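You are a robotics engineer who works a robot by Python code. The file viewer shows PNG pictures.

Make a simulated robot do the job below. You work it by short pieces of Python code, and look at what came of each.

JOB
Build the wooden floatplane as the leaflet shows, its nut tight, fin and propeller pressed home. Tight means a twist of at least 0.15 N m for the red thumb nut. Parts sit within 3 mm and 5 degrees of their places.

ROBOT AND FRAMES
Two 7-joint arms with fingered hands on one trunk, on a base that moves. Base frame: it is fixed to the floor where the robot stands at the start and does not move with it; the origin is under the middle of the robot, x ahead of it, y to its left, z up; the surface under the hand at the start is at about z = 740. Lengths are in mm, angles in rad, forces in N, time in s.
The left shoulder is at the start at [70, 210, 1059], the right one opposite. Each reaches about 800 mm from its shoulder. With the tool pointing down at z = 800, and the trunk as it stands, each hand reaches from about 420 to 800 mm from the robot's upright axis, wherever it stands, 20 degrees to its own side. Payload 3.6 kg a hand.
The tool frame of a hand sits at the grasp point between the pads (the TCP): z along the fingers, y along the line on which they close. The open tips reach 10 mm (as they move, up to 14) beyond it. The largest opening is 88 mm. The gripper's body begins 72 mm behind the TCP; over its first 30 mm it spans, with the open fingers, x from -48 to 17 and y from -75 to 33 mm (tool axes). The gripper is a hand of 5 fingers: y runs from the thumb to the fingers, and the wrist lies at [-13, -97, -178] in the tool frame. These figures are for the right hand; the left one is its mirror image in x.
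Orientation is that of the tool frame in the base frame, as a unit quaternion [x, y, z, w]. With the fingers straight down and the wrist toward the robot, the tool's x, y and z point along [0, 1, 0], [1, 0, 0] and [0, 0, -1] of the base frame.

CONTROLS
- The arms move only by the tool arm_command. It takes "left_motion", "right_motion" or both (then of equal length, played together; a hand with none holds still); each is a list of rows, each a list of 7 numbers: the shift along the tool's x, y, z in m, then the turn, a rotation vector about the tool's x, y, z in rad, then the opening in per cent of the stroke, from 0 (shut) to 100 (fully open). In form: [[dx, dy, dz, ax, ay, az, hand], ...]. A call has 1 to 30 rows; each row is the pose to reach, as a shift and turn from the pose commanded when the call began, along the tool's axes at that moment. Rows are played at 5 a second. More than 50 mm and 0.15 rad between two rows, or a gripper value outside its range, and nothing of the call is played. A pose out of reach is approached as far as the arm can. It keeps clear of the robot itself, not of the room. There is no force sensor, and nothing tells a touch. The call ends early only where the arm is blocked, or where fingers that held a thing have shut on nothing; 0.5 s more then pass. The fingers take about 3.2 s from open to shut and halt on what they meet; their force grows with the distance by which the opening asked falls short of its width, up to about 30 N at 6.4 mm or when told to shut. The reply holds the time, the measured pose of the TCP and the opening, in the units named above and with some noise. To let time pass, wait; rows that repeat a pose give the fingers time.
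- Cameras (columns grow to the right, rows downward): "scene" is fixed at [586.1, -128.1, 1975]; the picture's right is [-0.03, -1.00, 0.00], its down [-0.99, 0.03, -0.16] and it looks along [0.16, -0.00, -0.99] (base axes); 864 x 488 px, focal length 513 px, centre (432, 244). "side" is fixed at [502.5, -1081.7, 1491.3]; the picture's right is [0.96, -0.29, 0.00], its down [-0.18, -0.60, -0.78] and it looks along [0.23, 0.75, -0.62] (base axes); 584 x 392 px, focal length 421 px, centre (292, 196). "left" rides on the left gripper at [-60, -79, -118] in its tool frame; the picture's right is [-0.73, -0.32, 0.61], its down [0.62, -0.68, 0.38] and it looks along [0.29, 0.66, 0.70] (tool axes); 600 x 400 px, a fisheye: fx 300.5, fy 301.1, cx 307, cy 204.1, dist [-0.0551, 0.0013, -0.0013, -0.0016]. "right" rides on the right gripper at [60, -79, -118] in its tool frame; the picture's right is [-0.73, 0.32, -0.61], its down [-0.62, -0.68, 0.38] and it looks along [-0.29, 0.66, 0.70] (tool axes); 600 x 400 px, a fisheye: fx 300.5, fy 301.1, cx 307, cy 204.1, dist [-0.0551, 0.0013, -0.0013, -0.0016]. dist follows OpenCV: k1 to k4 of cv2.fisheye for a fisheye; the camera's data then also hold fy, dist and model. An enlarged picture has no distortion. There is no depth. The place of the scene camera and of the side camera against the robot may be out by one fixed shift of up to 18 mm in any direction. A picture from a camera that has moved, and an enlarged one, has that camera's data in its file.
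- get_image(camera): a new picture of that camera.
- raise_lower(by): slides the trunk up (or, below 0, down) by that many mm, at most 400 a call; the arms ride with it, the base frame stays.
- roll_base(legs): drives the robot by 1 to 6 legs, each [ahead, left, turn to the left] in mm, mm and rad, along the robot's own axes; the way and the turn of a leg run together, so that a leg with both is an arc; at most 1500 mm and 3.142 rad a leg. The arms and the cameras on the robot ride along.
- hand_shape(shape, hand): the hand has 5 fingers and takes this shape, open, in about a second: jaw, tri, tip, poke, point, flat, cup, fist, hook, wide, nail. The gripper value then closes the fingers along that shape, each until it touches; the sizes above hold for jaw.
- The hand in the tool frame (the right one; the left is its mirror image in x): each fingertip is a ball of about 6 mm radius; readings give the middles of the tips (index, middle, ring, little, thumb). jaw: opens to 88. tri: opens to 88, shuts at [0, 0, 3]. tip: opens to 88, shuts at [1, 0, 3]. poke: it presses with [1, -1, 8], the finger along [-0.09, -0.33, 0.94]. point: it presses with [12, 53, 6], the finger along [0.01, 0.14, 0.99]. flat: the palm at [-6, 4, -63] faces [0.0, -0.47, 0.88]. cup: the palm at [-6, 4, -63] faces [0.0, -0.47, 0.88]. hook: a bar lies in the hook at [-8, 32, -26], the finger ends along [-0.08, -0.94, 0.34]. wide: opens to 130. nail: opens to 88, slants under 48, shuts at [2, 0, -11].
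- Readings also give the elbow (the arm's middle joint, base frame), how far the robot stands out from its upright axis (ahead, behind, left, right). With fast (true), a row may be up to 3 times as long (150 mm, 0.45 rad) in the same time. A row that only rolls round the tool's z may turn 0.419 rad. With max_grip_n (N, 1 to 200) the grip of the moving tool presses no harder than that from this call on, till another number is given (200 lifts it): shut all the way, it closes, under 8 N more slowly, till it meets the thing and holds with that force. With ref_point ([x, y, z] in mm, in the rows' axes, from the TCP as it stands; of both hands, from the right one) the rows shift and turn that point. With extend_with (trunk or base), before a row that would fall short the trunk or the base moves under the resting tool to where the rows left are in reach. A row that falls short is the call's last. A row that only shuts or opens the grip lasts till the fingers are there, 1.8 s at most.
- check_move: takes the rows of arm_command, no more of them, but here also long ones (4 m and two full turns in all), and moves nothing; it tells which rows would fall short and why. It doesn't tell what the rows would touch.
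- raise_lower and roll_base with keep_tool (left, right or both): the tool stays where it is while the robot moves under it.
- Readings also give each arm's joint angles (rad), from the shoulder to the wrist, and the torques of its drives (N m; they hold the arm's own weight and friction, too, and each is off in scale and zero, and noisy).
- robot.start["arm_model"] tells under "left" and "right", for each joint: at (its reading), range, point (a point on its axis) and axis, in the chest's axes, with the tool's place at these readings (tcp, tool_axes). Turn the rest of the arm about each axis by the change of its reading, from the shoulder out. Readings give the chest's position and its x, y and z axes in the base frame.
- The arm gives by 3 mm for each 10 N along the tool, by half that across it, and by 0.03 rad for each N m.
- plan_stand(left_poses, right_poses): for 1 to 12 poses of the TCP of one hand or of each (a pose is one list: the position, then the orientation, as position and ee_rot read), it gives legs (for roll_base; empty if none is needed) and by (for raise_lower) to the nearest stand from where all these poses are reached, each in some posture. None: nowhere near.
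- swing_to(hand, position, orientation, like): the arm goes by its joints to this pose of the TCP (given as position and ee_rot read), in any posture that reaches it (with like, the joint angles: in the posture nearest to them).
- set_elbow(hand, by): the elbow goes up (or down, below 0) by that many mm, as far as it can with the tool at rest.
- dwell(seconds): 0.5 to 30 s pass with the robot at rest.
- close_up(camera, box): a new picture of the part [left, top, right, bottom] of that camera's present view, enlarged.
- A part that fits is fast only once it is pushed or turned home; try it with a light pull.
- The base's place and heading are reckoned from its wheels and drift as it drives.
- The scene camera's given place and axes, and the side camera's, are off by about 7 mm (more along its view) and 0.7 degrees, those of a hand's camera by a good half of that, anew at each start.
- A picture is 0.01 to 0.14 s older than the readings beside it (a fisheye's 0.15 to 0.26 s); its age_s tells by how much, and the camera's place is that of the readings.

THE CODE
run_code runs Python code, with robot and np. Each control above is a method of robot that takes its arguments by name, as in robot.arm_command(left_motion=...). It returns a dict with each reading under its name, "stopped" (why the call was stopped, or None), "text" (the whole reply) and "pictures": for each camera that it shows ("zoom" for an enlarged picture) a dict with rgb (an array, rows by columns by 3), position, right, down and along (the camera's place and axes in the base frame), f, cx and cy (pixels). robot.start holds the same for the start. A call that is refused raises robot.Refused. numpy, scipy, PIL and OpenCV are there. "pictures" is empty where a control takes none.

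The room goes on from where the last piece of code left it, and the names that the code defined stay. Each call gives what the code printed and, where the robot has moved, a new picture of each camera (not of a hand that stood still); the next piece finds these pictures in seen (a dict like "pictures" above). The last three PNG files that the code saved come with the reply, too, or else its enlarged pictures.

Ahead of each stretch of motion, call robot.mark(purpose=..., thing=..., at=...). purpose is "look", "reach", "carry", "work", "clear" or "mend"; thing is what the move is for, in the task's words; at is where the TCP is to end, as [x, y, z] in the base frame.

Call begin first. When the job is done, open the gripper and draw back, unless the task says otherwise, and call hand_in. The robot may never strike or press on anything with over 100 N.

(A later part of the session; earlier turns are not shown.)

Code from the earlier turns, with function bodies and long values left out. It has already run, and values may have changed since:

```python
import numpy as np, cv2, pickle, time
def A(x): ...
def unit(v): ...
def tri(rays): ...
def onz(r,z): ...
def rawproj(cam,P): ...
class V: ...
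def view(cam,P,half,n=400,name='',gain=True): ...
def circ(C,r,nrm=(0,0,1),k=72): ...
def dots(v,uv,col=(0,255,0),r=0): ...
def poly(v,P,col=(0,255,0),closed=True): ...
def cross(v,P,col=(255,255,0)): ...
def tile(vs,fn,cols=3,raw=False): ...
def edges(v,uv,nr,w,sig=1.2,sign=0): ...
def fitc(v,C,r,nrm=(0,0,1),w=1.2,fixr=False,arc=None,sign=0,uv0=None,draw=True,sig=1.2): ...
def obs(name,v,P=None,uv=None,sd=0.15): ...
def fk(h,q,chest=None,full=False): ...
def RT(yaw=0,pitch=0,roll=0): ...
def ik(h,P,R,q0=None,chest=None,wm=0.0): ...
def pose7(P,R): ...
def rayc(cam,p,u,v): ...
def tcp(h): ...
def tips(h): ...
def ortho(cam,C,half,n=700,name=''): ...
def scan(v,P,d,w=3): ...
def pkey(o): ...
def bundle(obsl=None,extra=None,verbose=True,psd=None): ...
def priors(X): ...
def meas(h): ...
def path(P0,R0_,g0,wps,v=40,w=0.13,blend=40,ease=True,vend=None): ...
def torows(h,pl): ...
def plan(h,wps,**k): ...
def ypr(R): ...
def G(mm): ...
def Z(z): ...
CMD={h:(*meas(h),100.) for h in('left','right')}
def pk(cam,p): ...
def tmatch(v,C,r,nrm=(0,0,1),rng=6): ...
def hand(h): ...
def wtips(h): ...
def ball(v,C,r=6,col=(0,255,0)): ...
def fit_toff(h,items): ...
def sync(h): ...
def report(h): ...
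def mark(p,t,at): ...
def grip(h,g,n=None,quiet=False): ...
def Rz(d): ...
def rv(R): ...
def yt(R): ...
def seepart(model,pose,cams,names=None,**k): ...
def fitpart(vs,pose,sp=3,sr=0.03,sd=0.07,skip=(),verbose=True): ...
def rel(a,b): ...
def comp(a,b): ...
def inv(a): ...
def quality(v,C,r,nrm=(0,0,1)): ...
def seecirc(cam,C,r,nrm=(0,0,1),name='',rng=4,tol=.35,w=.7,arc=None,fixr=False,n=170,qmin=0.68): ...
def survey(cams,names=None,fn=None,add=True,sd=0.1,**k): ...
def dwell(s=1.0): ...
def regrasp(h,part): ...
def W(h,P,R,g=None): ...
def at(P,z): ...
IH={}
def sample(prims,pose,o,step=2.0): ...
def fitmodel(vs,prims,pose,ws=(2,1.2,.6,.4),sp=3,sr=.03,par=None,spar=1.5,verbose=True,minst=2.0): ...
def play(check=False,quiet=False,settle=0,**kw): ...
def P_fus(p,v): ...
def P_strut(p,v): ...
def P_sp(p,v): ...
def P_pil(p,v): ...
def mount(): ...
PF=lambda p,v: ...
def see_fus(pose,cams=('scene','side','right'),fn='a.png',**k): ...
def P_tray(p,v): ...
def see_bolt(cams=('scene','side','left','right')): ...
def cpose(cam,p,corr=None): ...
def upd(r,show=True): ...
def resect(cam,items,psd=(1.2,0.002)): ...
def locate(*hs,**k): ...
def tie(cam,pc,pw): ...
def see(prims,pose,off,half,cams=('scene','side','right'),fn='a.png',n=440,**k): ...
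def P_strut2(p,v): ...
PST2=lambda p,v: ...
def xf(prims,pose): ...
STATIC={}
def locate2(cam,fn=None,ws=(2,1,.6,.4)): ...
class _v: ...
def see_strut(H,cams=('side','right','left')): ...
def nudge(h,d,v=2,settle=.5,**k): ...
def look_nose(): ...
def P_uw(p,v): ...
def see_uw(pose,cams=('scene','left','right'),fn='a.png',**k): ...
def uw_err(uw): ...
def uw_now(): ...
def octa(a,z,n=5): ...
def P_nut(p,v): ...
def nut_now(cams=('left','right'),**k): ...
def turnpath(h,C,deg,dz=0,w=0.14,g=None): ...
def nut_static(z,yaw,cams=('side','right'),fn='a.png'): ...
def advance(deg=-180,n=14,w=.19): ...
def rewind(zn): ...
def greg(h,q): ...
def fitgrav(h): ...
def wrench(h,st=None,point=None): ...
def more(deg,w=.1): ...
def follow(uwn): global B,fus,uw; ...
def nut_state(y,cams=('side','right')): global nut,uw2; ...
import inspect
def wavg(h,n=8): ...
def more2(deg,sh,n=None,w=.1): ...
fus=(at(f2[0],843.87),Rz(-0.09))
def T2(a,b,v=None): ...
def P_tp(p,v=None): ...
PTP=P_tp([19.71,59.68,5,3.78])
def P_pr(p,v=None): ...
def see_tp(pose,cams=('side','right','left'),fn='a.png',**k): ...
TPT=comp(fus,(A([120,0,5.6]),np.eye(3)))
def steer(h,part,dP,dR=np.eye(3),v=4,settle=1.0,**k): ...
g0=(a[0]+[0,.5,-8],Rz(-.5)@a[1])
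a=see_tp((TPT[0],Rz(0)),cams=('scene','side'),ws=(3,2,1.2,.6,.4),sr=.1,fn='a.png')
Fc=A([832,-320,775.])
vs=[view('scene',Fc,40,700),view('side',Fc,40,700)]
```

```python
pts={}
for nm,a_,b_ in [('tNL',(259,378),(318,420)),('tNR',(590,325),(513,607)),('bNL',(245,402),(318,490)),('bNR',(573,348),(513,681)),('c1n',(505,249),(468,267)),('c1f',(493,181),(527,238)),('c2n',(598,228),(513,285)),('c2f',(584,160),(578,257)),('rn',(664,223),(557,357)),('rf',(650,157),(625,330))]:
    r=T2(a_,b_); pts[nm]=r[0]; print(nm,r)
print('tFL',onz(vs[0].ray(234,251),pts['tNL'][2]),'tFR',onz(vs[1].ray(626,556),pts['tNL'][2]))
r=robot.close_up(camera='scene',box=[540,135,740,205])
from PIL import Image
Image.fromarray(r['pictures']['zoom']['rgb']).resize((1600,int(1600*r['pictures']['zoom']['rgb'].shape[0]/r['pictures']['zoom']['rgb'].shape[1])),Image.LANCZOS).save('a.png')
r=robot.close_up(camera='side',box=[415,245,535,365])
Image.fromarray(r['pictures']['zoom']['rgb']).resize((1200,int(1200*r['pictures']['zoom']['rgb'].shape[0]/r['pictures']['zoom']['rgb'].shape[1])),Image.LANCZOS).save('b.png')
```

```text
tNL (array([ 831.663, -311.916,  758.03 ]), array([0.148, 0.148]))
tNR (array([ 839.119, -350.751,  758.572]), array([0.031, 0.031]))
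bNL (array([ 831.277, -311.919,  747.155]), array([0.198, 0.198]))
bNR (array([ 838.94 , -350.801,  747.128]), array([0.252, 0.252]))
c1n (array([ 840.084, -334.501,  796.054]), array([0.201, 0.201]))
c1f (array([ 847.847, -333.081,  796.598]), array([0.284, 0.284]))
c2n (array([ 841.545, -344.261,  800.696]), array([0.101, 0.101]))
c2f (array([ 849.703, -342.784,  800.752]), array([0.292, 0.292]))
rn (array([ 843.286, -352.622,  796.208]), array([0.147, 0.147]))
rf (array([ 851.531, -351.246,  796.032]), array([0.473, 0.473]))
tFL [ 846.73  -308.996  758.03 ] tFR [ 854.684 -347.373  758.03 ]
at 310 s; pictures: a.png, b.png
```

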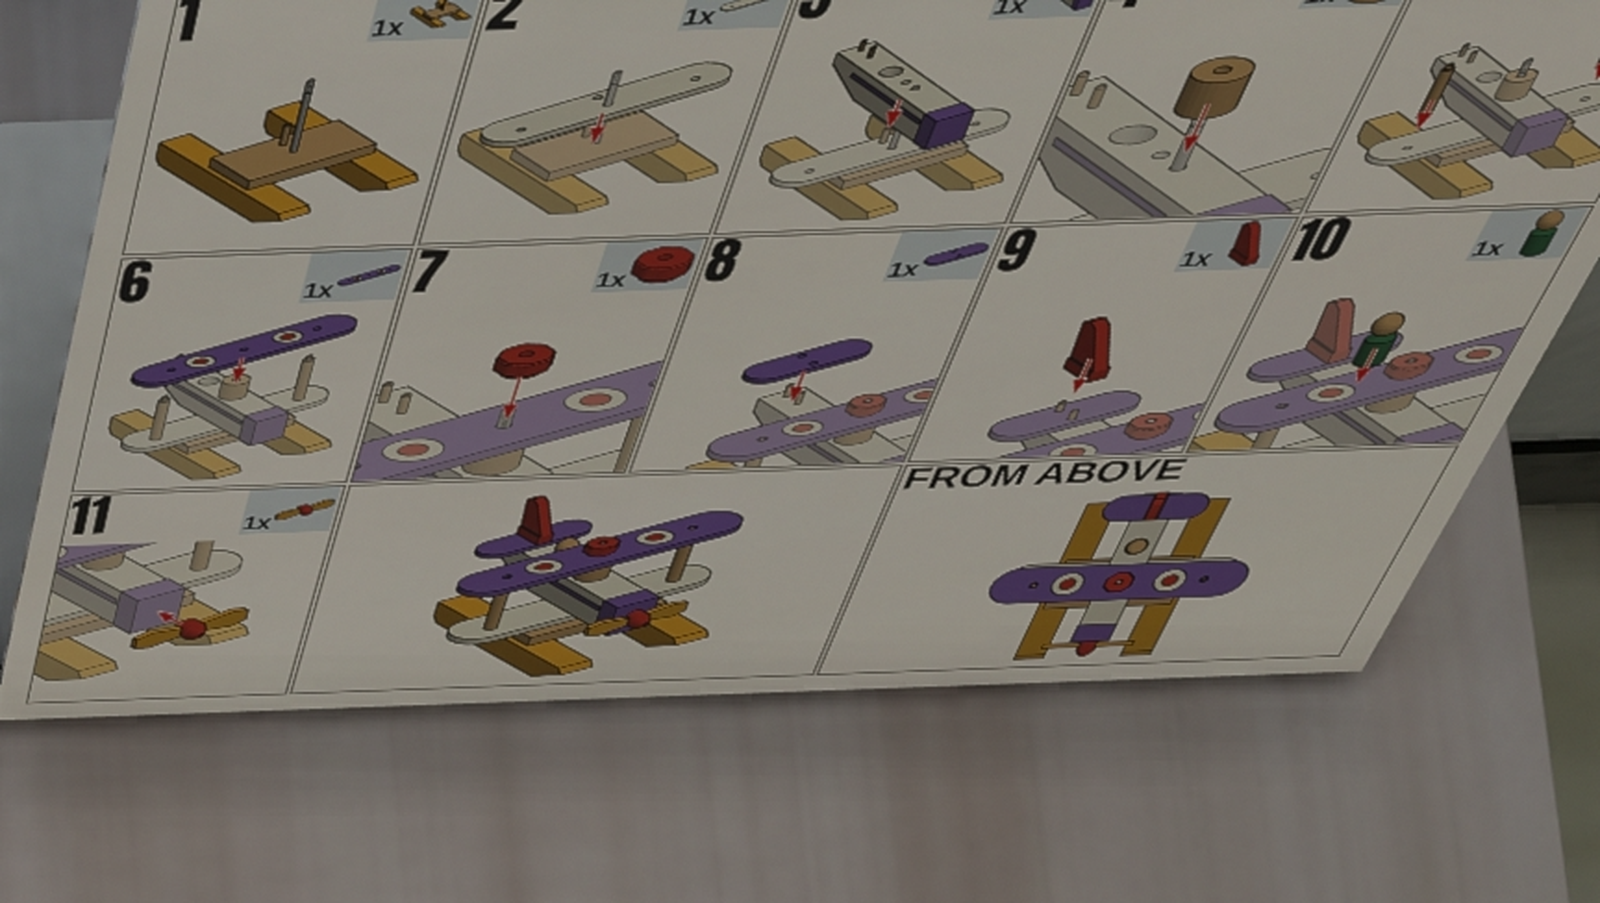

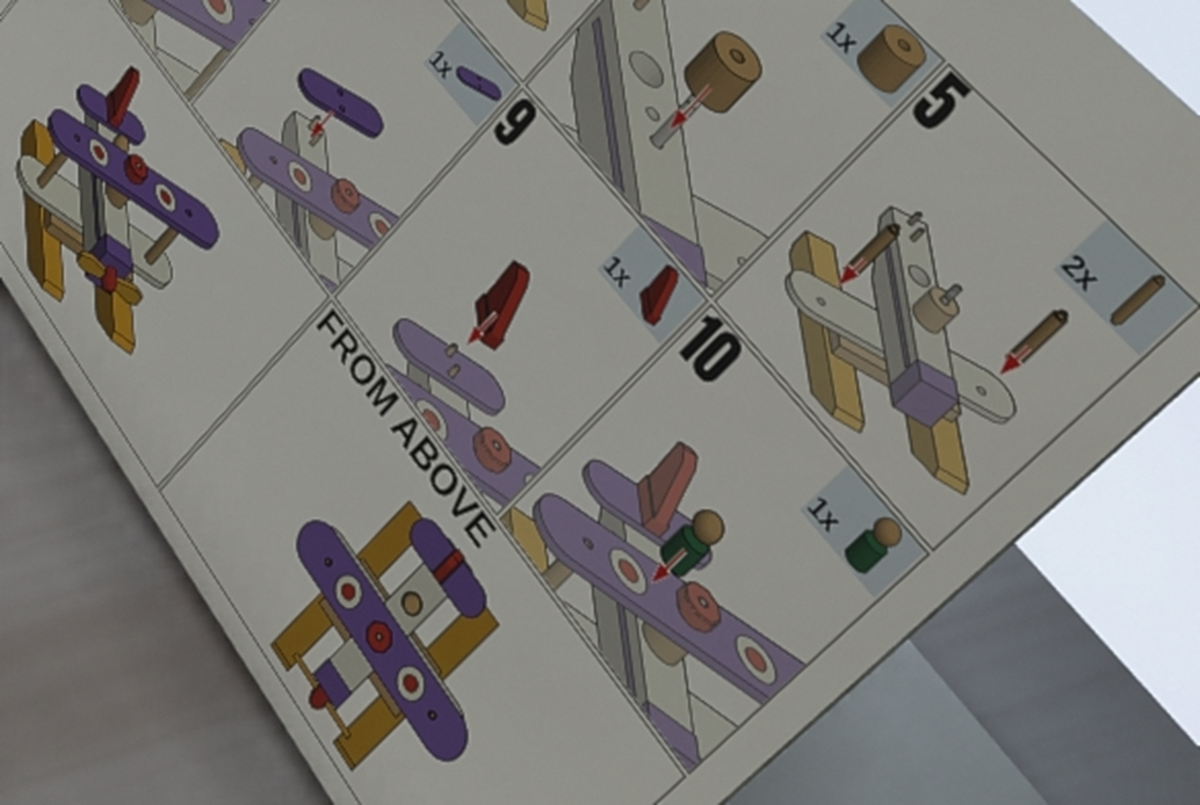

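```python
import cv2
# leaflet plane from triangulated corners
def rawray(cam,u,v):
    p=seen[cam]; d=A(p['right'])*(u-p['cx'])/p['f']+A(p['down'])*(v-p['cy'])/p['f']+A(p['along']); return (A(p['position']),unit(d))
c1=tri([rawray('scene',540,204),rawray('side',357,241)])[0]; c2=tri([rawray('scene',710,197),rawray('side',468,386)])[0]; c3=tri([rawray('scene',559,99),rawray('side',428,134)])[0]
print(c1,c2,c3)
eu=unit(c2-c1); ev=unit((c3-c1)-eu*((c3-c1)@eu)); Wd=np.linalg.norm(c2-c1); Ht=(c3-c1)@ev
def rect(cam,fu,fv,half,n=700):
    C=c1+eu*Wd*fu+ev*Ht*fv; v=view(cam,C,half*1.45,1000)
    q=[C+half*(s*eu+t*ev) for s,t in((-1,1),(1,1),(1,-1),(-1,-1))]
    src=np.float32([np.ravel(v.proj(p))[:2] for p in q]); M=cv2.getPerspectiveTransform(src,np.float32([[0,0],[n,0],[n,n],[0,n]]))
    return cv2.warpPerspective(np.asarray(v.ov if v.ov is not None else v.img).astype(np.uint8),M,(n,n),flags=cv2.INTER_CUBIC)
ims=[rect('side',.69,.48,32),rect('side',.86,.5,32),rect('side',.33,.24,32),rect('side',.77,.24,32)]
Image.fromarray(np.vstack([np.hstack(ims[:2]),np.hstack(ims[2:])])).save('a.png')
```

```text
[ 877.375 -405.026  741.046] [ 886.89  -817.02   770.905] [1023.825 -394.865 1018.219]
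at 310 s; pictures: a.png
```

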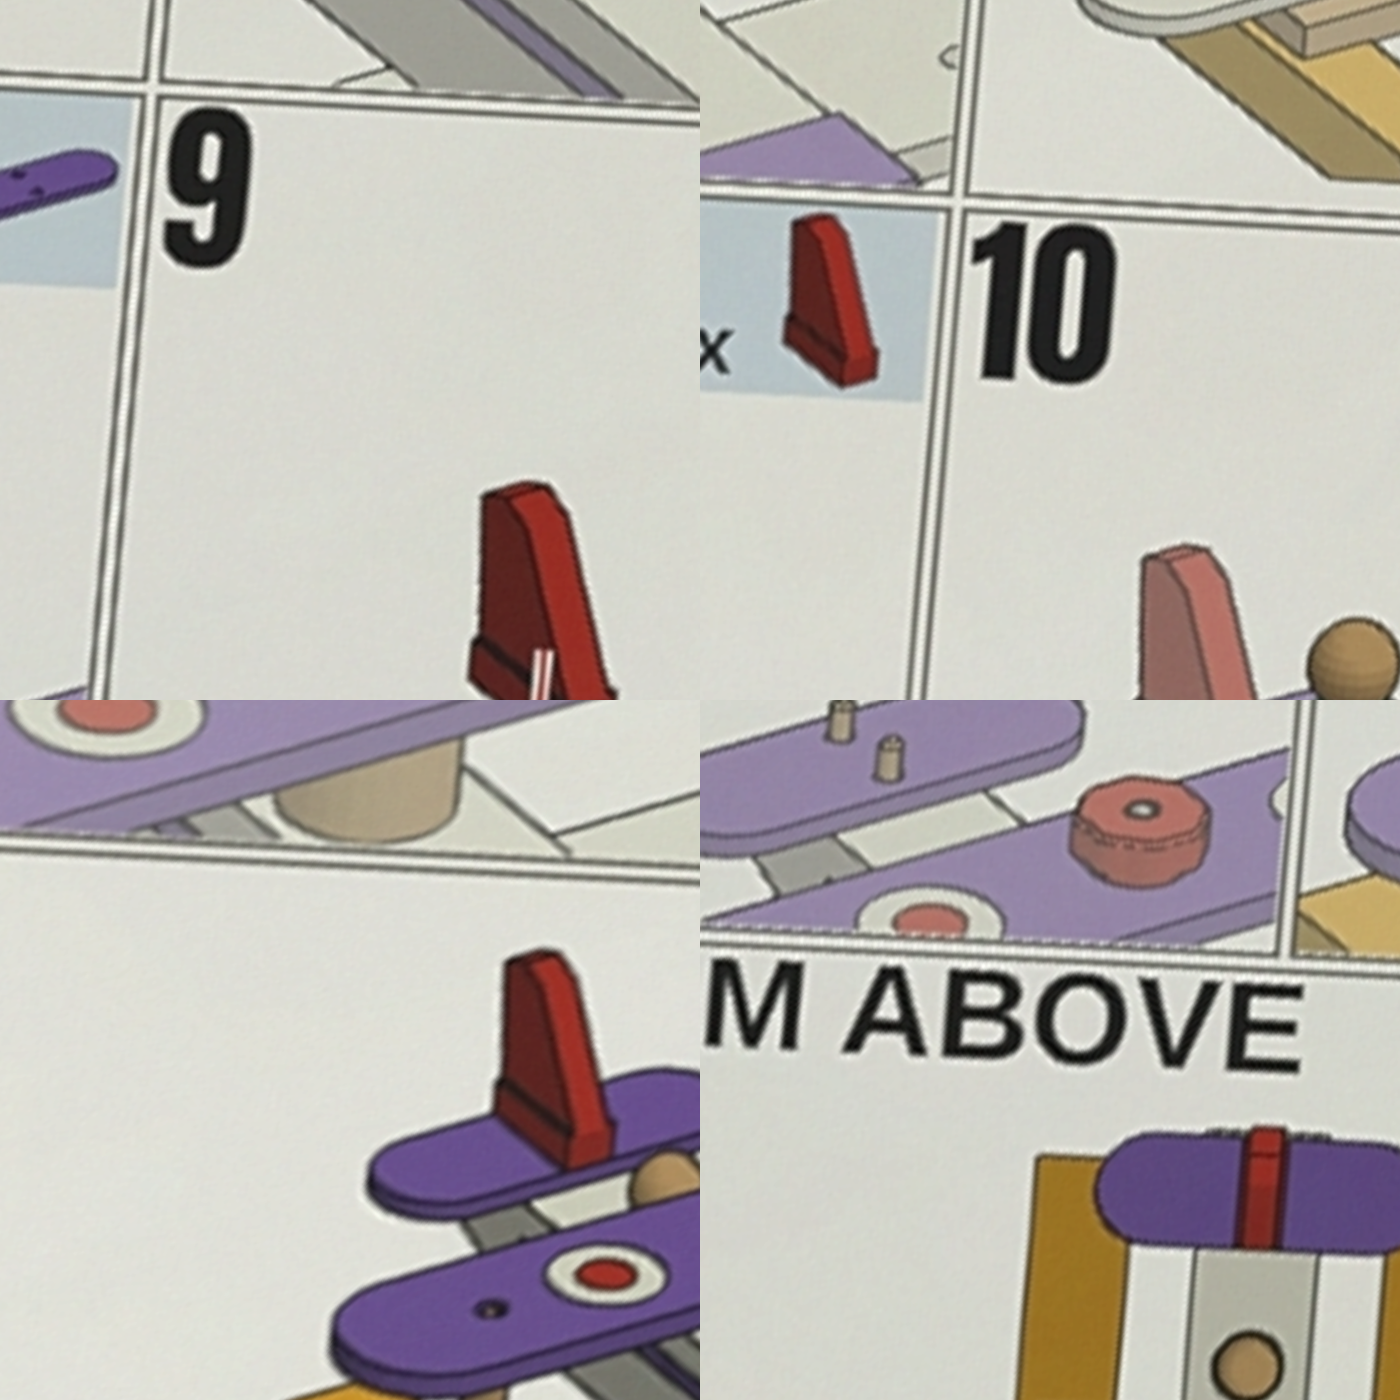

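```python
def P_fin(p,v=None):
    L,Wb,Hb,x1,z1,x2,z2,x3,z3,T=p
    o=None
    if v is not None and FINPOSE[0] is not None:
        o=FINPOSE[0][1].T@(A(v.pose[0])-FINPOSE[0][0])
    pr=[]
    sx=1 if o is None or o[0]>0 else -1; sy=1 if o is None or o[1]>0 else -1
    fx=o is None or abs(o[0])>L+.12*np.linalg.norm(o); fy=o is None or abs(o[1])>Wb+.12*np.linalg.norm(o)
    if fy:
        pr+=[('line',[-L+1,sy*Wb,0],[L-1,sy*Wb,0],20),('line',[-L+1,sy*Wb,Hb],[L-1,sy*Wb,Hb],20),('line',[-sx*L,sy*Wb,1],[-sx*L,sy*Wb,Hb-1],8),('line',[sx*L,sy*Wb,1],[sx*L,sy*Wb,Hb-1],8)]
    if fx:
        pr+=[('line',[sx*L,-Wb+1,0],[sx*L,Wb-1,0],10),('line',[sx*L,-Wb+1,Hb],[sx*L,Wb-1,Hb],6),('line',[sx*L,-sy*Wb,1],[sx*L,-sy*Wb,Hb-1],8)]
    # silhouette of the rounded blade: hull of spheres at its corners
    r=1.6; prof=[(-19+r,Hb+r),(x1+.6*r,z1-.8*r),(x2,z2-r),(x3-.8*r,z3-.7*r),(19-r,Hb+r)]
    if o is not None:
        Cs=A([[x,s*(T-r),z] for x,z in prof for s in(1,-1)]); d=unit(A([0,0,30])-o); e1=unit(np.cross(d,[0.01,0.02,1])); e2=np.cross(d,e1)
        uv=np.c_[(Cs-o)@e1,(Cs-o)@e2]/((Cs-o)@d)[:,None]
        from scipy.spatial import ConvexHull
        hv=ConvexHull(uv).vertices
        for i,j in zip(hv,np.roll(hv,-1)):
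            if Cs[i][2]<Hb+r+.1 and Cs[j][2]<Hb+r+.1: continue
            nrm=unit(np.cross(Cs[i]-o,Cs[j]-o)); nrm*=np.sign(nrm@(Cs[i]-Cs.mean(0)))
            a_,b_=Cs[i]+r*nrm,Cs[j]+r*nrm
            long=abs(Cs[i][2]-Cs[j][2])>20
            pr.append(('line',a_+(b_-a_)*.12,b_+(a_-b_)*.12,16 if long else 4))
    return pr
FINPOSE=[(A([843,-329.8,747]),Rz(-78.9))]
print(np.round(vs[0].pose[0]))
vs=[view('scene',[843,-332,772],36,700),view('side',[843,-332,772],36,700)]
FPAR=[19.8,7.8,11.2,4.1,49.3,13.9,53.8,22.8,49.2,6]
out=fitmodel(vs,lambda p,v:P_fin(FPAR,v),FINPOSE[0],ws=(1.2,.8,.5,.4),sr=.01); tile(vs,'a.png',2)
vf=[view('scene',[755,-80,760],40,600),view('side',[755,-80,760],40,600)]; tile(vf,'b.png',2)
```

```text
Traceback (most recent call last):
  File "code121", line 28, in <module>
    print(np.round(vs[0].pose[0]))
                   ~~~~~~~~~~^^^
TypeError: 'method' object is not subscriptable
at 310 s; pictures: none, as the robot has not moved
```

```python
print(vs[0].ray(0,0))
src=inspect.getsource(P_fin).replace("A(v.pose[0])","A(v.ray(0,0)[0])"); FINSRC=src; exec(src)
vs=[view('scene',[843,-332,772],36,700),view('side',[843,-332,772],36,700)]
FPAR=[19.8,7.8,11.2,4.1,49.3,13.9,53.8,22.8,49.2,6]
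out=fitmodel(vs,lambda p,v:P_fin(FPAR,v),FINPOSE[0],ws=(1.2,.8,.5,.4),sr=.01); tile(vs,'a.png',2)
vf=[view('scene',[755,-80,760],40,600),view('side',[755,-80,760],40,600)]; tile(vf,'b.png',2)
```

```text
(array([ 589.767, -136.804, 1970.671]), array([ 0.228, -0.115, -0.967]))
model at [ 842.75 -329.81  747.08] yaw/lean [-78.7    0.27  -0.51] moved [-0.25 -0.01  0.08] [0.51 0.27 0.2 ] +- [0.04 0.06 0.07] [0.14 0.09 0.11] scene:112/124 0.14 side:111/124 0.12
at 310 s; pictures: a.png, b.png
```

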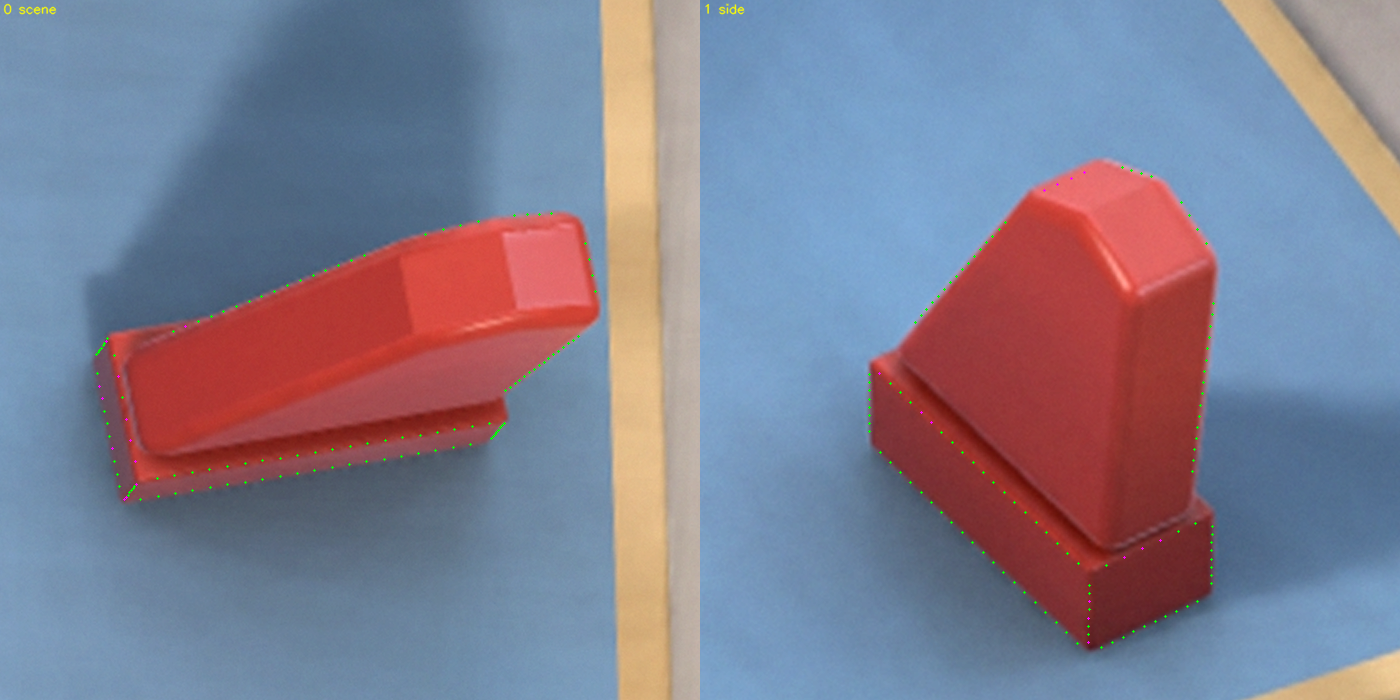

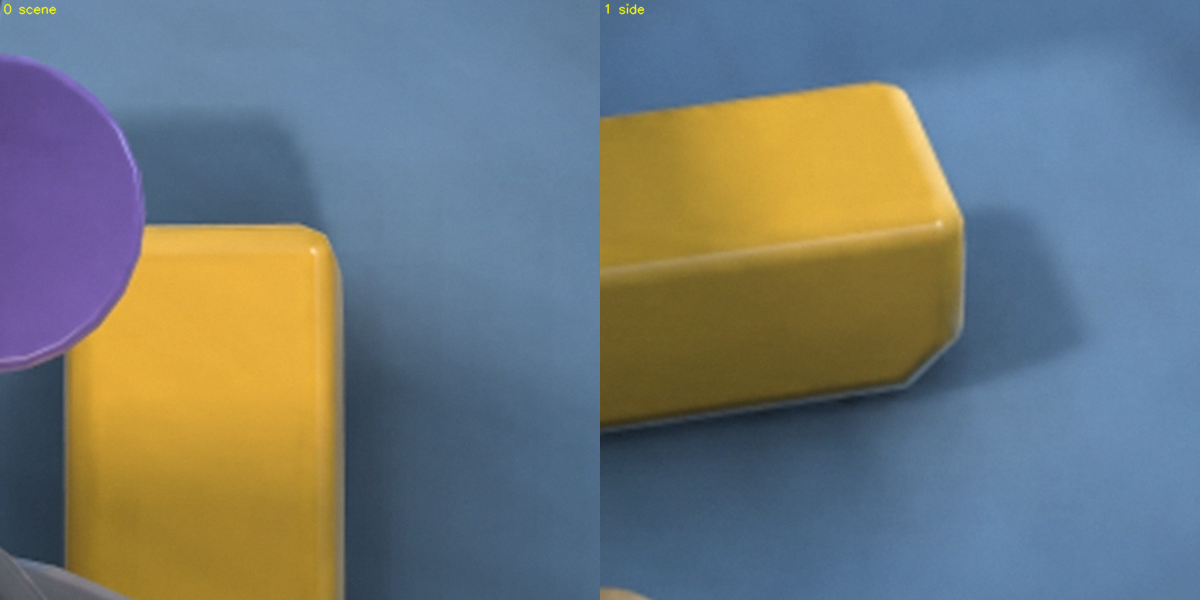

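```python
print('float heel',onz(vf[1].ray(305,388),748))
fin=(A([842.8,-329.9,747.0]),Rz(-78.7)); FINPOSE[0]=fin
tpS=(A([753.6,-4.8,849.7]),Rz(0.1))
Gp=fin[0]+fin[1]@A([1.5,0,25]); print(Gp)
P0=CMD['right'][0]
mark('reach','fin',Gp)
pl=plan('right',[(P0+Z(38),None,None),(A([790,-130,885]),RT(5),None),(at(Gp,845)+[-2,3,0],RT(11.3),None)],v=32)
for P,R,g in pl: print(P.round(0),ypr(R).round(1),round(g))
play(right=pl,quiet=True)
upd(robot.hand_shape(shape='tri',hand='right')); CMD['right']=(CMD['right'][0],CMD['right'][1],100)
locate2('right'); report('right')
f2=see_fus(fus,cams=('scene','side'),fn='b.png')
tpS=see_tp(tpS,cams=('scene','side'),ws=(2,1.2,.6,.4),sr=.02,fn='a.png')
```

```text
float heel [754.926 -83.488 748.   ]
[ 843.094 -331.371  772.   ]
[758.  -3. 857.] [0.1 4.6 0.6] 53
[763. -23. 878.] [0.7 4.  0.6] 53
[771. -53. 881.] [2.  2.8 0.4] 53
[778. -84. 882.] [3.2 1.7 0.3] 53
[ 786. -114.  883.] [4.4 0.6 0.1] 53
[ 794. -144.  881.] [5.5 0.  0. ] 53
[ 801. -174.  876.] [6.4 0.  0. ] 53
[ 809. -204.  870.] [7.4 0.  0. ] 53
[ 817. -234.  864.] [8.3 0.  0. ] 53
[ 825. -264.  858.] [9.3 0.  0. ] 53
[ 832. -294.  852.] [10.2  0.   0. ] 53
[ 838. -318.  847.] [11.  0.  0.] 53
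[ 841. -328.  845.] [11.3  0.   0. ] 53
tie right [-1.16  0.47 -0.39] [-0.06  0.04  0.09]
right at [ 840.5 -327.   847.4] ypr [11.45 -0.25  0.17] w 81.6 | hand-cmd [-0.6  1.4  2.4] [ 4. -4.  3.] read [840.4, -326.2, 850.2] 
   q [1.566, 0.742, -1.906, 1.005, 1.716, -0.634, 0.063] elbow [465.8, -397.2, 1106.6] tq [15.87, 1.04, 5.38, -0.99, 0.08, 0.57, 0.13] chest [153.4, 0.4, 1117.9] t 315.2 
   tips [[7.6, 49.2, 1.5], [-8.3, 46.4, 4.0], [-20.5, -5.9, -45.8], [-30.2, -7.3, -52.1], [0.2, -49.0, 2.6]]
model at [634.12  -4.13 844.64] yaw/lean [-0.11 -0.04 -0.05] moved [-0.02 -0.12  0.77] [ 0.05 -0.04 -0.06] +- [0.03 0.04 0.13] [0.19 0.08 0.03] scene:39/320 0.08 side:5/340 0.16 scene:136/320 0.07 side:25/340 0.15 
model at [754.1   -5.09 851.29] yaw/lean [-0.01  0.12  1.39] moved [ 0.5  -0.29  1.59] [-1.39  0.12 -0.11] +- [0.03 0.06 0.11] [0.14 0.33 0.06] scene:121/180 0.11 side:16/180 0.11
at 315 s; pictures: scene, right, side, b.png, a.png
```

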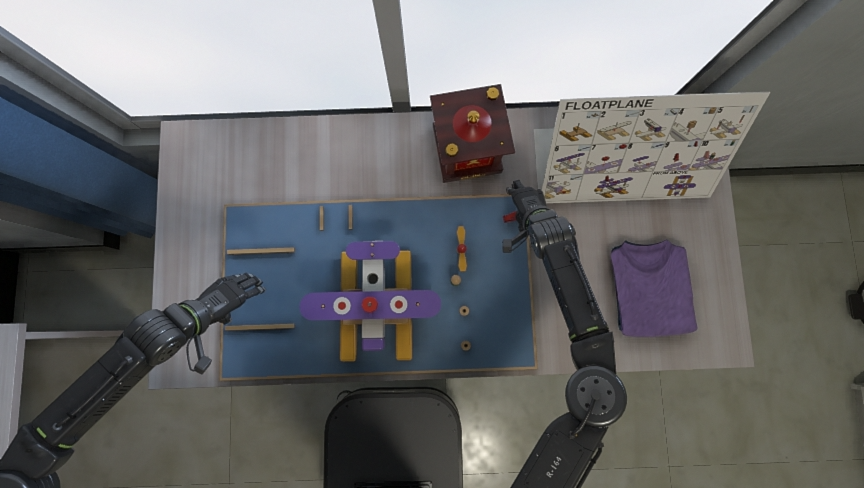

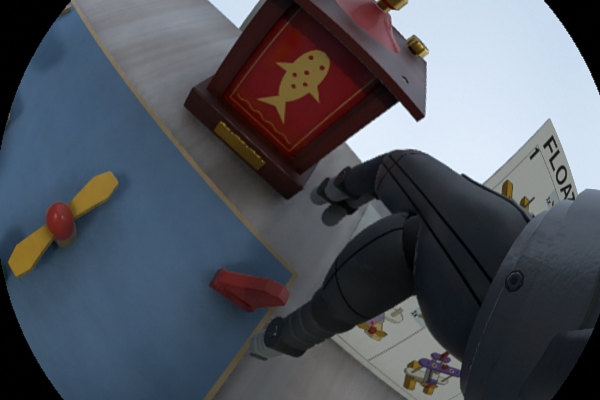

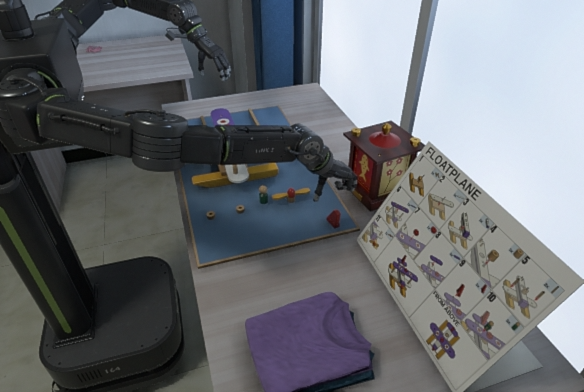

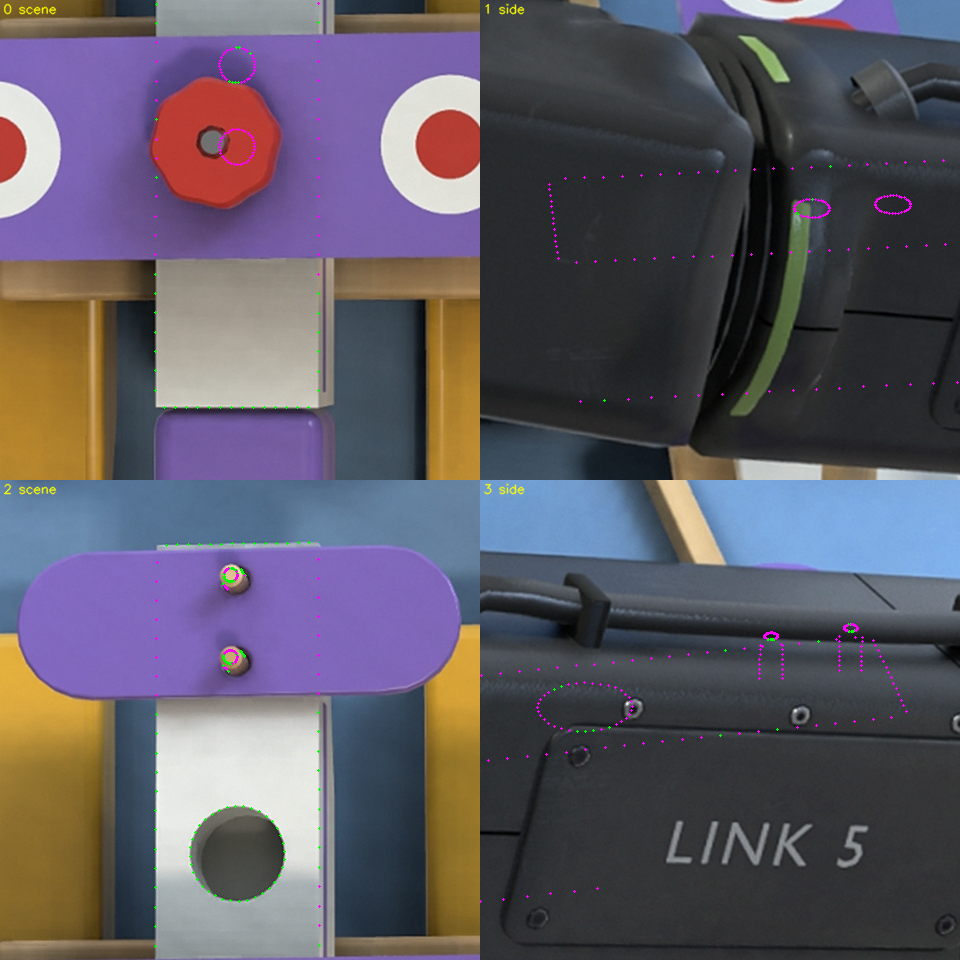

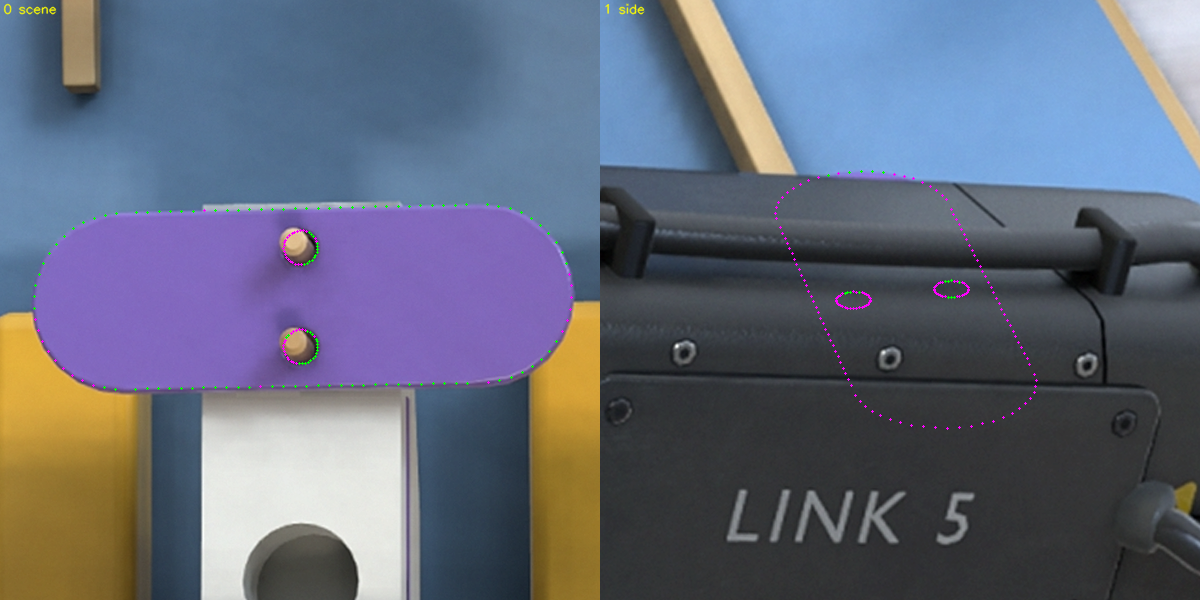

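```python
tpS=(A([754.1,-4.8,849.7]),Rz(0.0)); STATIC['tpS']=([p for p in PTP if p[0]=='line'],tpS)
off=hand('right')[0]-CMD['right'][0]; print(off)
off=A([0,0.5,1.5])
pl=plan('right',[(at(Gp,815)-off,None,G(62)),(Gp-off,None,G(30))],v=9)
play(right=pl,quiet=True,settle=.5)
locate2('right'); report('right')
tw=wtips('right'); print(np.round([fin[1].T@(t-fin[0]) for t in tw],1))
def see_fin(pose,cams=('scene','side','right','left'),fn='a.png',half=38,n=560,**k):
    FINPOSE[0]=pose
    vs=[view(c,pose[0]+pose[1]@A([0,0,22]),half,n) for c in cams]
    out=fitmodel(vs,lambda p,v:P_fin(FPAR,v),pose,**k); tile(vs,fn,3 if len(cams)==3 else 2); return out
o_=see_fin(fin,cams=('side','right'),ws=(1.2,.8,.5,.4),sr=.01)
```

```text
[-0.573  1.375  2.446]
tie right [-0.38 -0.03  0.02] [0.1  0.12 0.14]
right at [ 843.1 -329.7  771.9] ypr [11.54 -0.21  0.22] w 29.6 | hand-cmd [0.1 2.2 1.4] [ 4. -3.  4.] read [842.6, -329.8, 775.9] 
   q [1.381, 0.649, -1.857, 0.81, 1.805, -0.525, -0.094] elbow [474.3, -373.4, 1059.4] tq [14.89, 1.51, 4.02, -0.76, 0.14, 0.37, 0.11] chest [153.9, -0.6, 1119.3] t 318.3 
   tips [[7.0, 20.4, 2.5], [-7.4, 20.2, 2.5], [-21.0, -5.7, -46.8], [-31.7, -7.9, -51.5], [0.0, -21.7, 3.1]]
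[[ -7.2  20.8  22.5]
 [  7.2  20.6  22.5]
 [ 21.   -5.4  71.6]
 [ 31.8  -7.6  76.3]
 [ -0.1 -21.3  21.8]]
model at [ 842.84 -329.32  746.75] yaw/lean [-78.76   0.31  -0.41] moved [ 0.04  0.58 -0.25] [ 0.41  0.31 -0.06] +- [0.06 0.05 0.07] [0.17 0.15 0.16] side:84/124 0.11 right:65/124 0.09
at 318 s; pictures: scene, right, side, a.png
```

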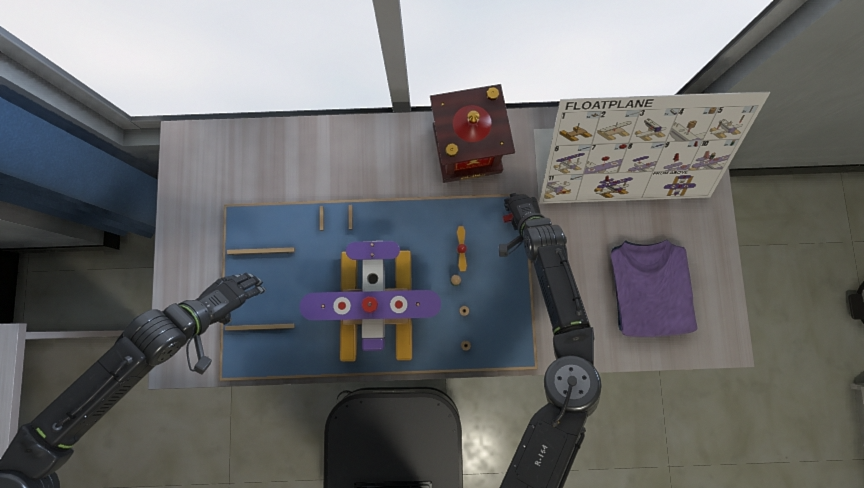

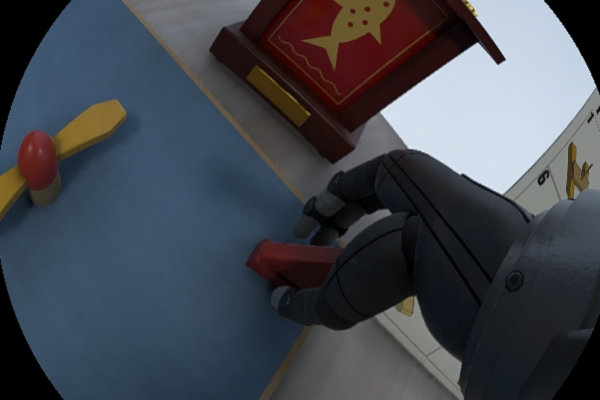

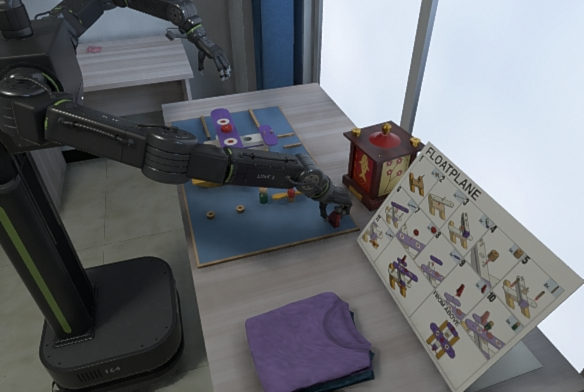

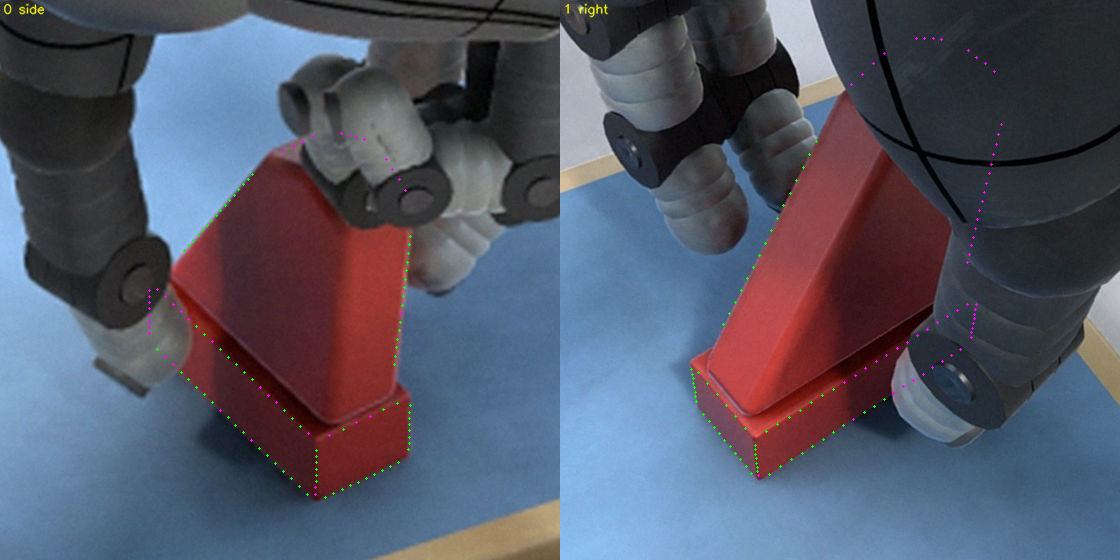

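```python
P0,R0,_=CMD['right']; P1=P0+fin[1]@A([.8,.2,-1])
play(right=[(P1,R0,G(26)),(P1,R0,0)],max_grip_n=24)
locate2('right')
fin2=see_fin(fin,cams=('side','right'),ws=(2,1.2,.8,.5,.4),sr=.05)
tw=wtips('right'); print(np.round([fin2[1].T@(t-fin2[0]) for t in tw],1)); print(wrench('right')[0])
```

```text
right at [ 843.3 -330.9  770.9] ypr [11.36 -0.41  0.14] w 15.6 | hand-cmd [-0.1  1.7  1.4] [ 4. -6.  1.] read [843.3, -329.4, 774.5] 
   q [1.374, 0.644, -1.848, 0.798, 1.812, -0.527, -0.108] elbow [472.8, -372.8, 1061.2] tq [14.37, 1.72, 3.75, -0.94, 0.14, 0.23, 0.06] chest [153.6, -0.5, 1119.3] t 319.6 
   tips [[6.3, 13.6, 1.9], [-6.9, 11.4, 1.9], [-21.0, -6.0, -52.5], [-29.7, -6.9, -57.0], [1.2, -7.1, 0.2]]
tie right [ 0.41  0.34 -0.01] [-0.03  0.12  0.12]
model at [ 844.6  -330.22  748.04] yaw/lean [-89.17   1.48   1.52] moved [ 1.8  -0.32  1.04] [ -1.65   1.34 -10.49] +- [0.07 0.11 0.1 ] [0.25 0.15 0.18] side:84/124 0.12 right:45/124 0.10 
[[-7.9 10.6 21.4]
 [ 5.5 10.9 21. ]
 [24.1 -5.2 74.4]
 [33.  -4.6 78.7]
 [ 1.  -8.8 22.2]]
[-0.16  -0.033 -2.472  0.064  0.077  0.075]
at 320 s; pictures: scene, right, side, a.png
```

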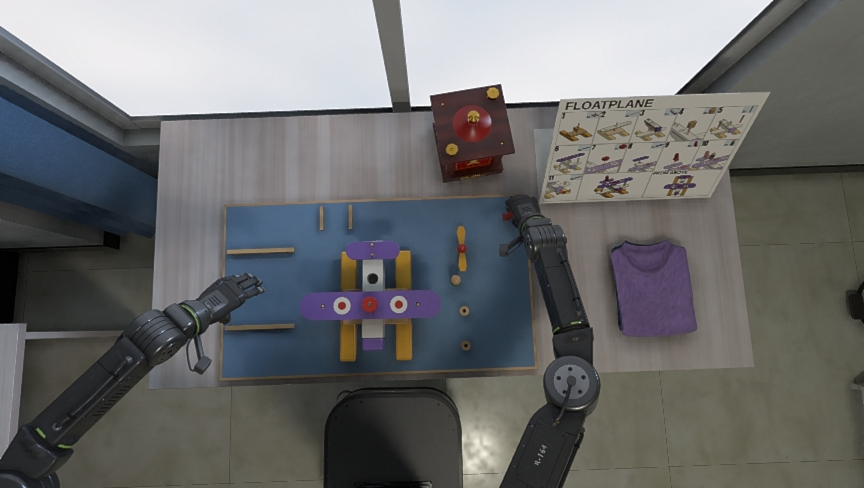

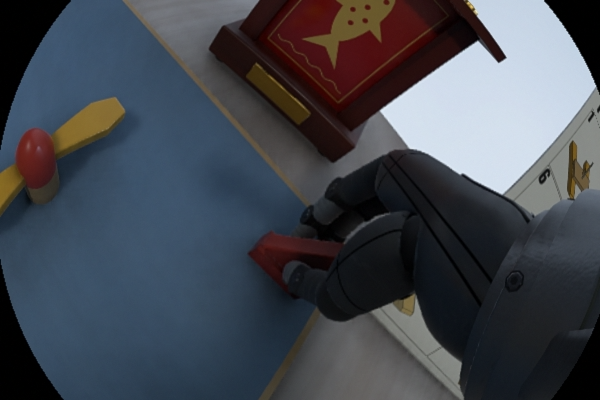

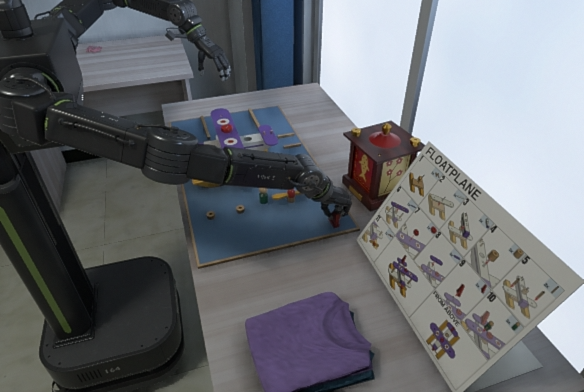

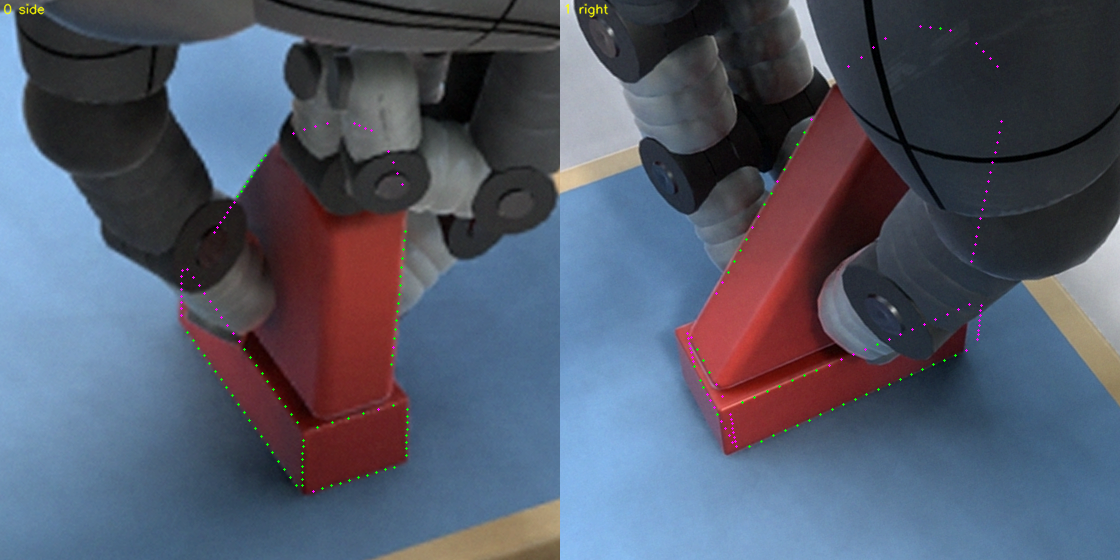

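```python
fin2=see_fin(fin2,cams=('side','right'),ws=(2,1.2,.8,.5,.4),sr=.05,fn='c.png')
regrasp('right',fin2); print(IH['right'])
FT=comp(fus,(A([120,0,5.8]),np.eye(3)))
mark('carry','fin',W('right',FT[0],FT[1])[0])
wp=[W('right',fin2[0]+[-2,4,30],fin2[1]),W('right',A([815,-225,858]),Rz(-58)),W('right',at(FT[0],884)+[6,-20,0],Rz(-3)),W('right',at(FT[0],871),FT[1])]
pl=plan('right',wp,v=26,w=.13)
for P,R,g in pl: print(P.round(0),ypr(R).round(1),g)
play(right=pl,check=True)
```

```text
model at [ 845.33 -328.43  746.82] yaw/lean [-88.74   0.4   -0.22] moved [ 0.73  1.79 -1.22] [ 1.75 -1.08  0.44] +- [0.06 0.05 0.09] [0.19 0.15 0.15] side:83/124 0.14 right:80/124 0.07 
(array([ 1.585,  2.047, 23.949]), array([[-0.984, -0.177, -0.002],
       [-0.177,  0.984,  0.011],
       [ 0.   ,  0.011, -1.   ]]))
[ 843. -329.  784.] [11.5 -0.3  0.1] 0.0
[ 839. -317.  806.] [12.6 -0.3  0.1] 0.0
[ 834. -300.  822.] [19.5 -0.4  0.1] 0.0
[ 829. -281.  838.] [25.5 -0.4  0. ] 0.0
[ 824. -262.  853.] [31.4 -0.5 -0.1] 0.0
[ 818. -243.  868.] [37.4 -0.6 -0.1] 0.0
[ 813. -221.  879.] [43.7 -0.6 -0.2] 0.0
[ 806. -197.  886.] [50.5 -0.6 -0.2] 0.0
[ 800. -173.  889.] [57.2 -0.6 -0.2] 0.0
[ 794. -149.  892.] [63.8 -0.6 -0.2] 0.0
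[ 787. -124.  895.] [70.4 -0.6 -0.2] 0.0
[ 781. -100.  898.] [77.  -0.6 -0.2] 0.0
[775. -76. 902.] [83.6 -0.6 -0.2] 0.0
[769. -52. 904.] [90.5 -0.6 -0.2] 0.0
[763. -32. 905.] [97.3 -0.6 -0.2] 0.0
[758. -13. 900.] [99.1 -0.6 -0.2] 0.0
[756.  -6. 895.] [100.2  -0.6  -0.2] 0.0
17 rows: every row is in reach
right fingertips at the last pose, as now bent (base frame): [[746.0, 5.0, 896.0], [760.0, 6.0, 896.0], [777.0, -9.0, 951.0], [786.0, -9.0, 956.0], [755.0, -13.0, 898.0]]
at 320 s; pictures: scene, side, c.png
```

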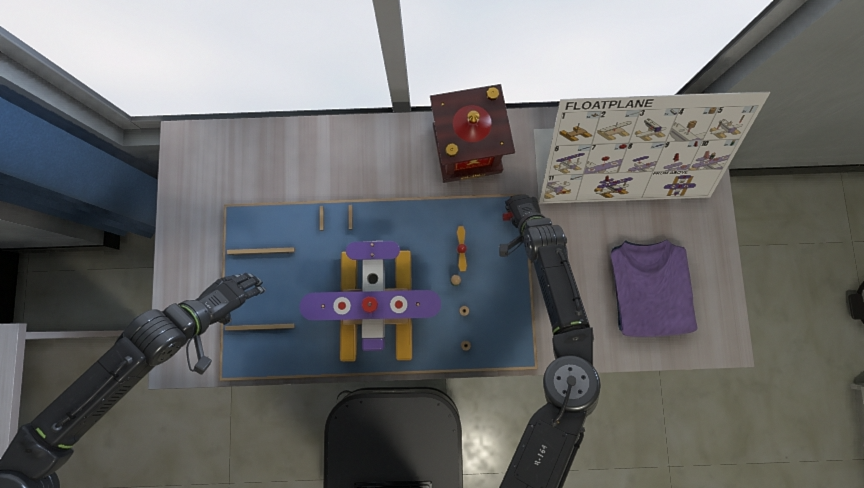

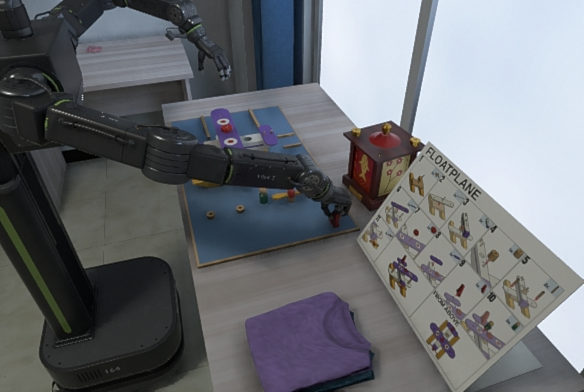

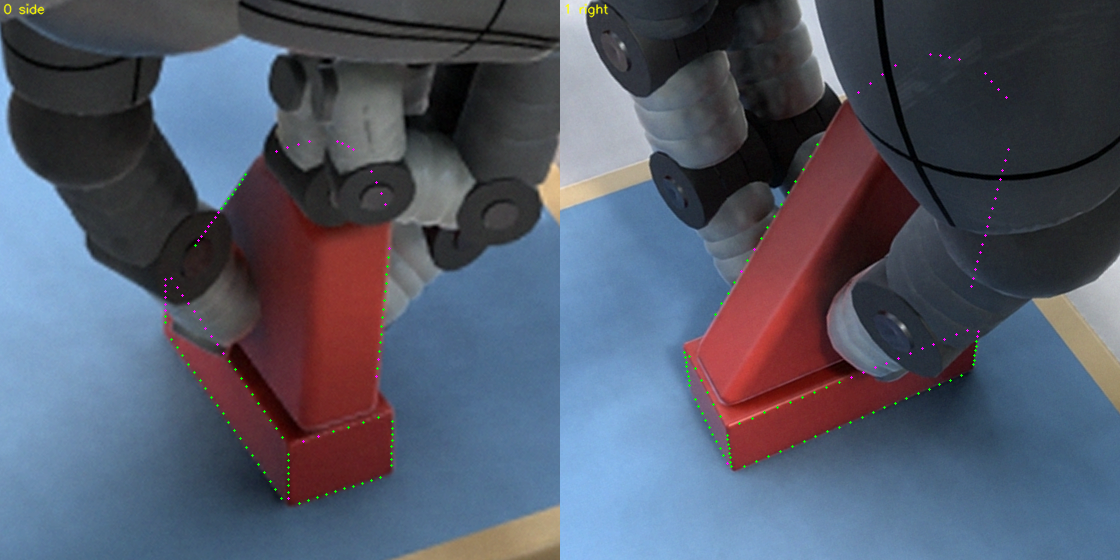

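```python
play(right=pl,settle=1.0)
locate2('right'); locate2('left')
g0=comp(hand('right')[:2],IH['right'])
fin2=see_fin(g0,cams=('side','right','left'),ws=(4,3,2,1.2,.8,.5,.4),sr=.1)
fin2=see_fin(fin2,cams=('side','right','left'),ws=(1.5,.8,.5,.4),sr=.1)
print(FT[0],wrench('right')[0])
```

```text
right at [756.   -5.1 895.5] ypr [100.15  -0.46  -0.08] w 11.2 | hand-cmd [-0.1  1.   0.5] [-3.  1. -0.] read [756.3, -6.7, 898.6] 
   q [1.489, 0.194, -1.55, 0.789, 2.131, -1.276, -1.265] elbow [527.2, -238.8, 1095.0] tq [17.6, 0.58, 4.91, 0.44, 0.55, 0.23, 0.11] chest [153.5, 2.5, 1120.4] t 325.2 
   tips [[7.3, 12.1, 3.2], [-7.6, 10.0, 1.9], [-22.0, -4.3, -55.0], [-30.6, -5.1, -59.6], [1.1, -8.5, 1.5]]
tie right [-0.68 -0.48  0.16] [ 0.21  0.22 -0.15]
tie left [ 0.19 -0.39  0.46] [-0.02  0.13  0.04]
model at [753.08  -4.64 870.79] yaw/lean [2.7  1.87 1.45] moved [ 0.07 -1.42 -1.06] [-1.45  1.62  2.95] +- [0.05 0.07 0.04] [0.2  0.13 0.19] side:83/124 0.15 right:56/124 0.18 left:66/124 0.12 
model at [753.09  -4.67 870.82] yaw/lean [2.8  1.84 1.51] moved [ 0.01 -0.03  0.04] [-0.05 -0.02  0.1 ] +- [0.05 0.07 0.04] [0.19 0.13 0.18] side:87/124 0.15 right:54/124 0.17 left:66/124 0.12 
[754.147  -4.114 849.67 ] [-0.088  0.147  0.099 -0.005  0.007  0.002]
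at 325 s; pictures: scene, right, side, a.png
```

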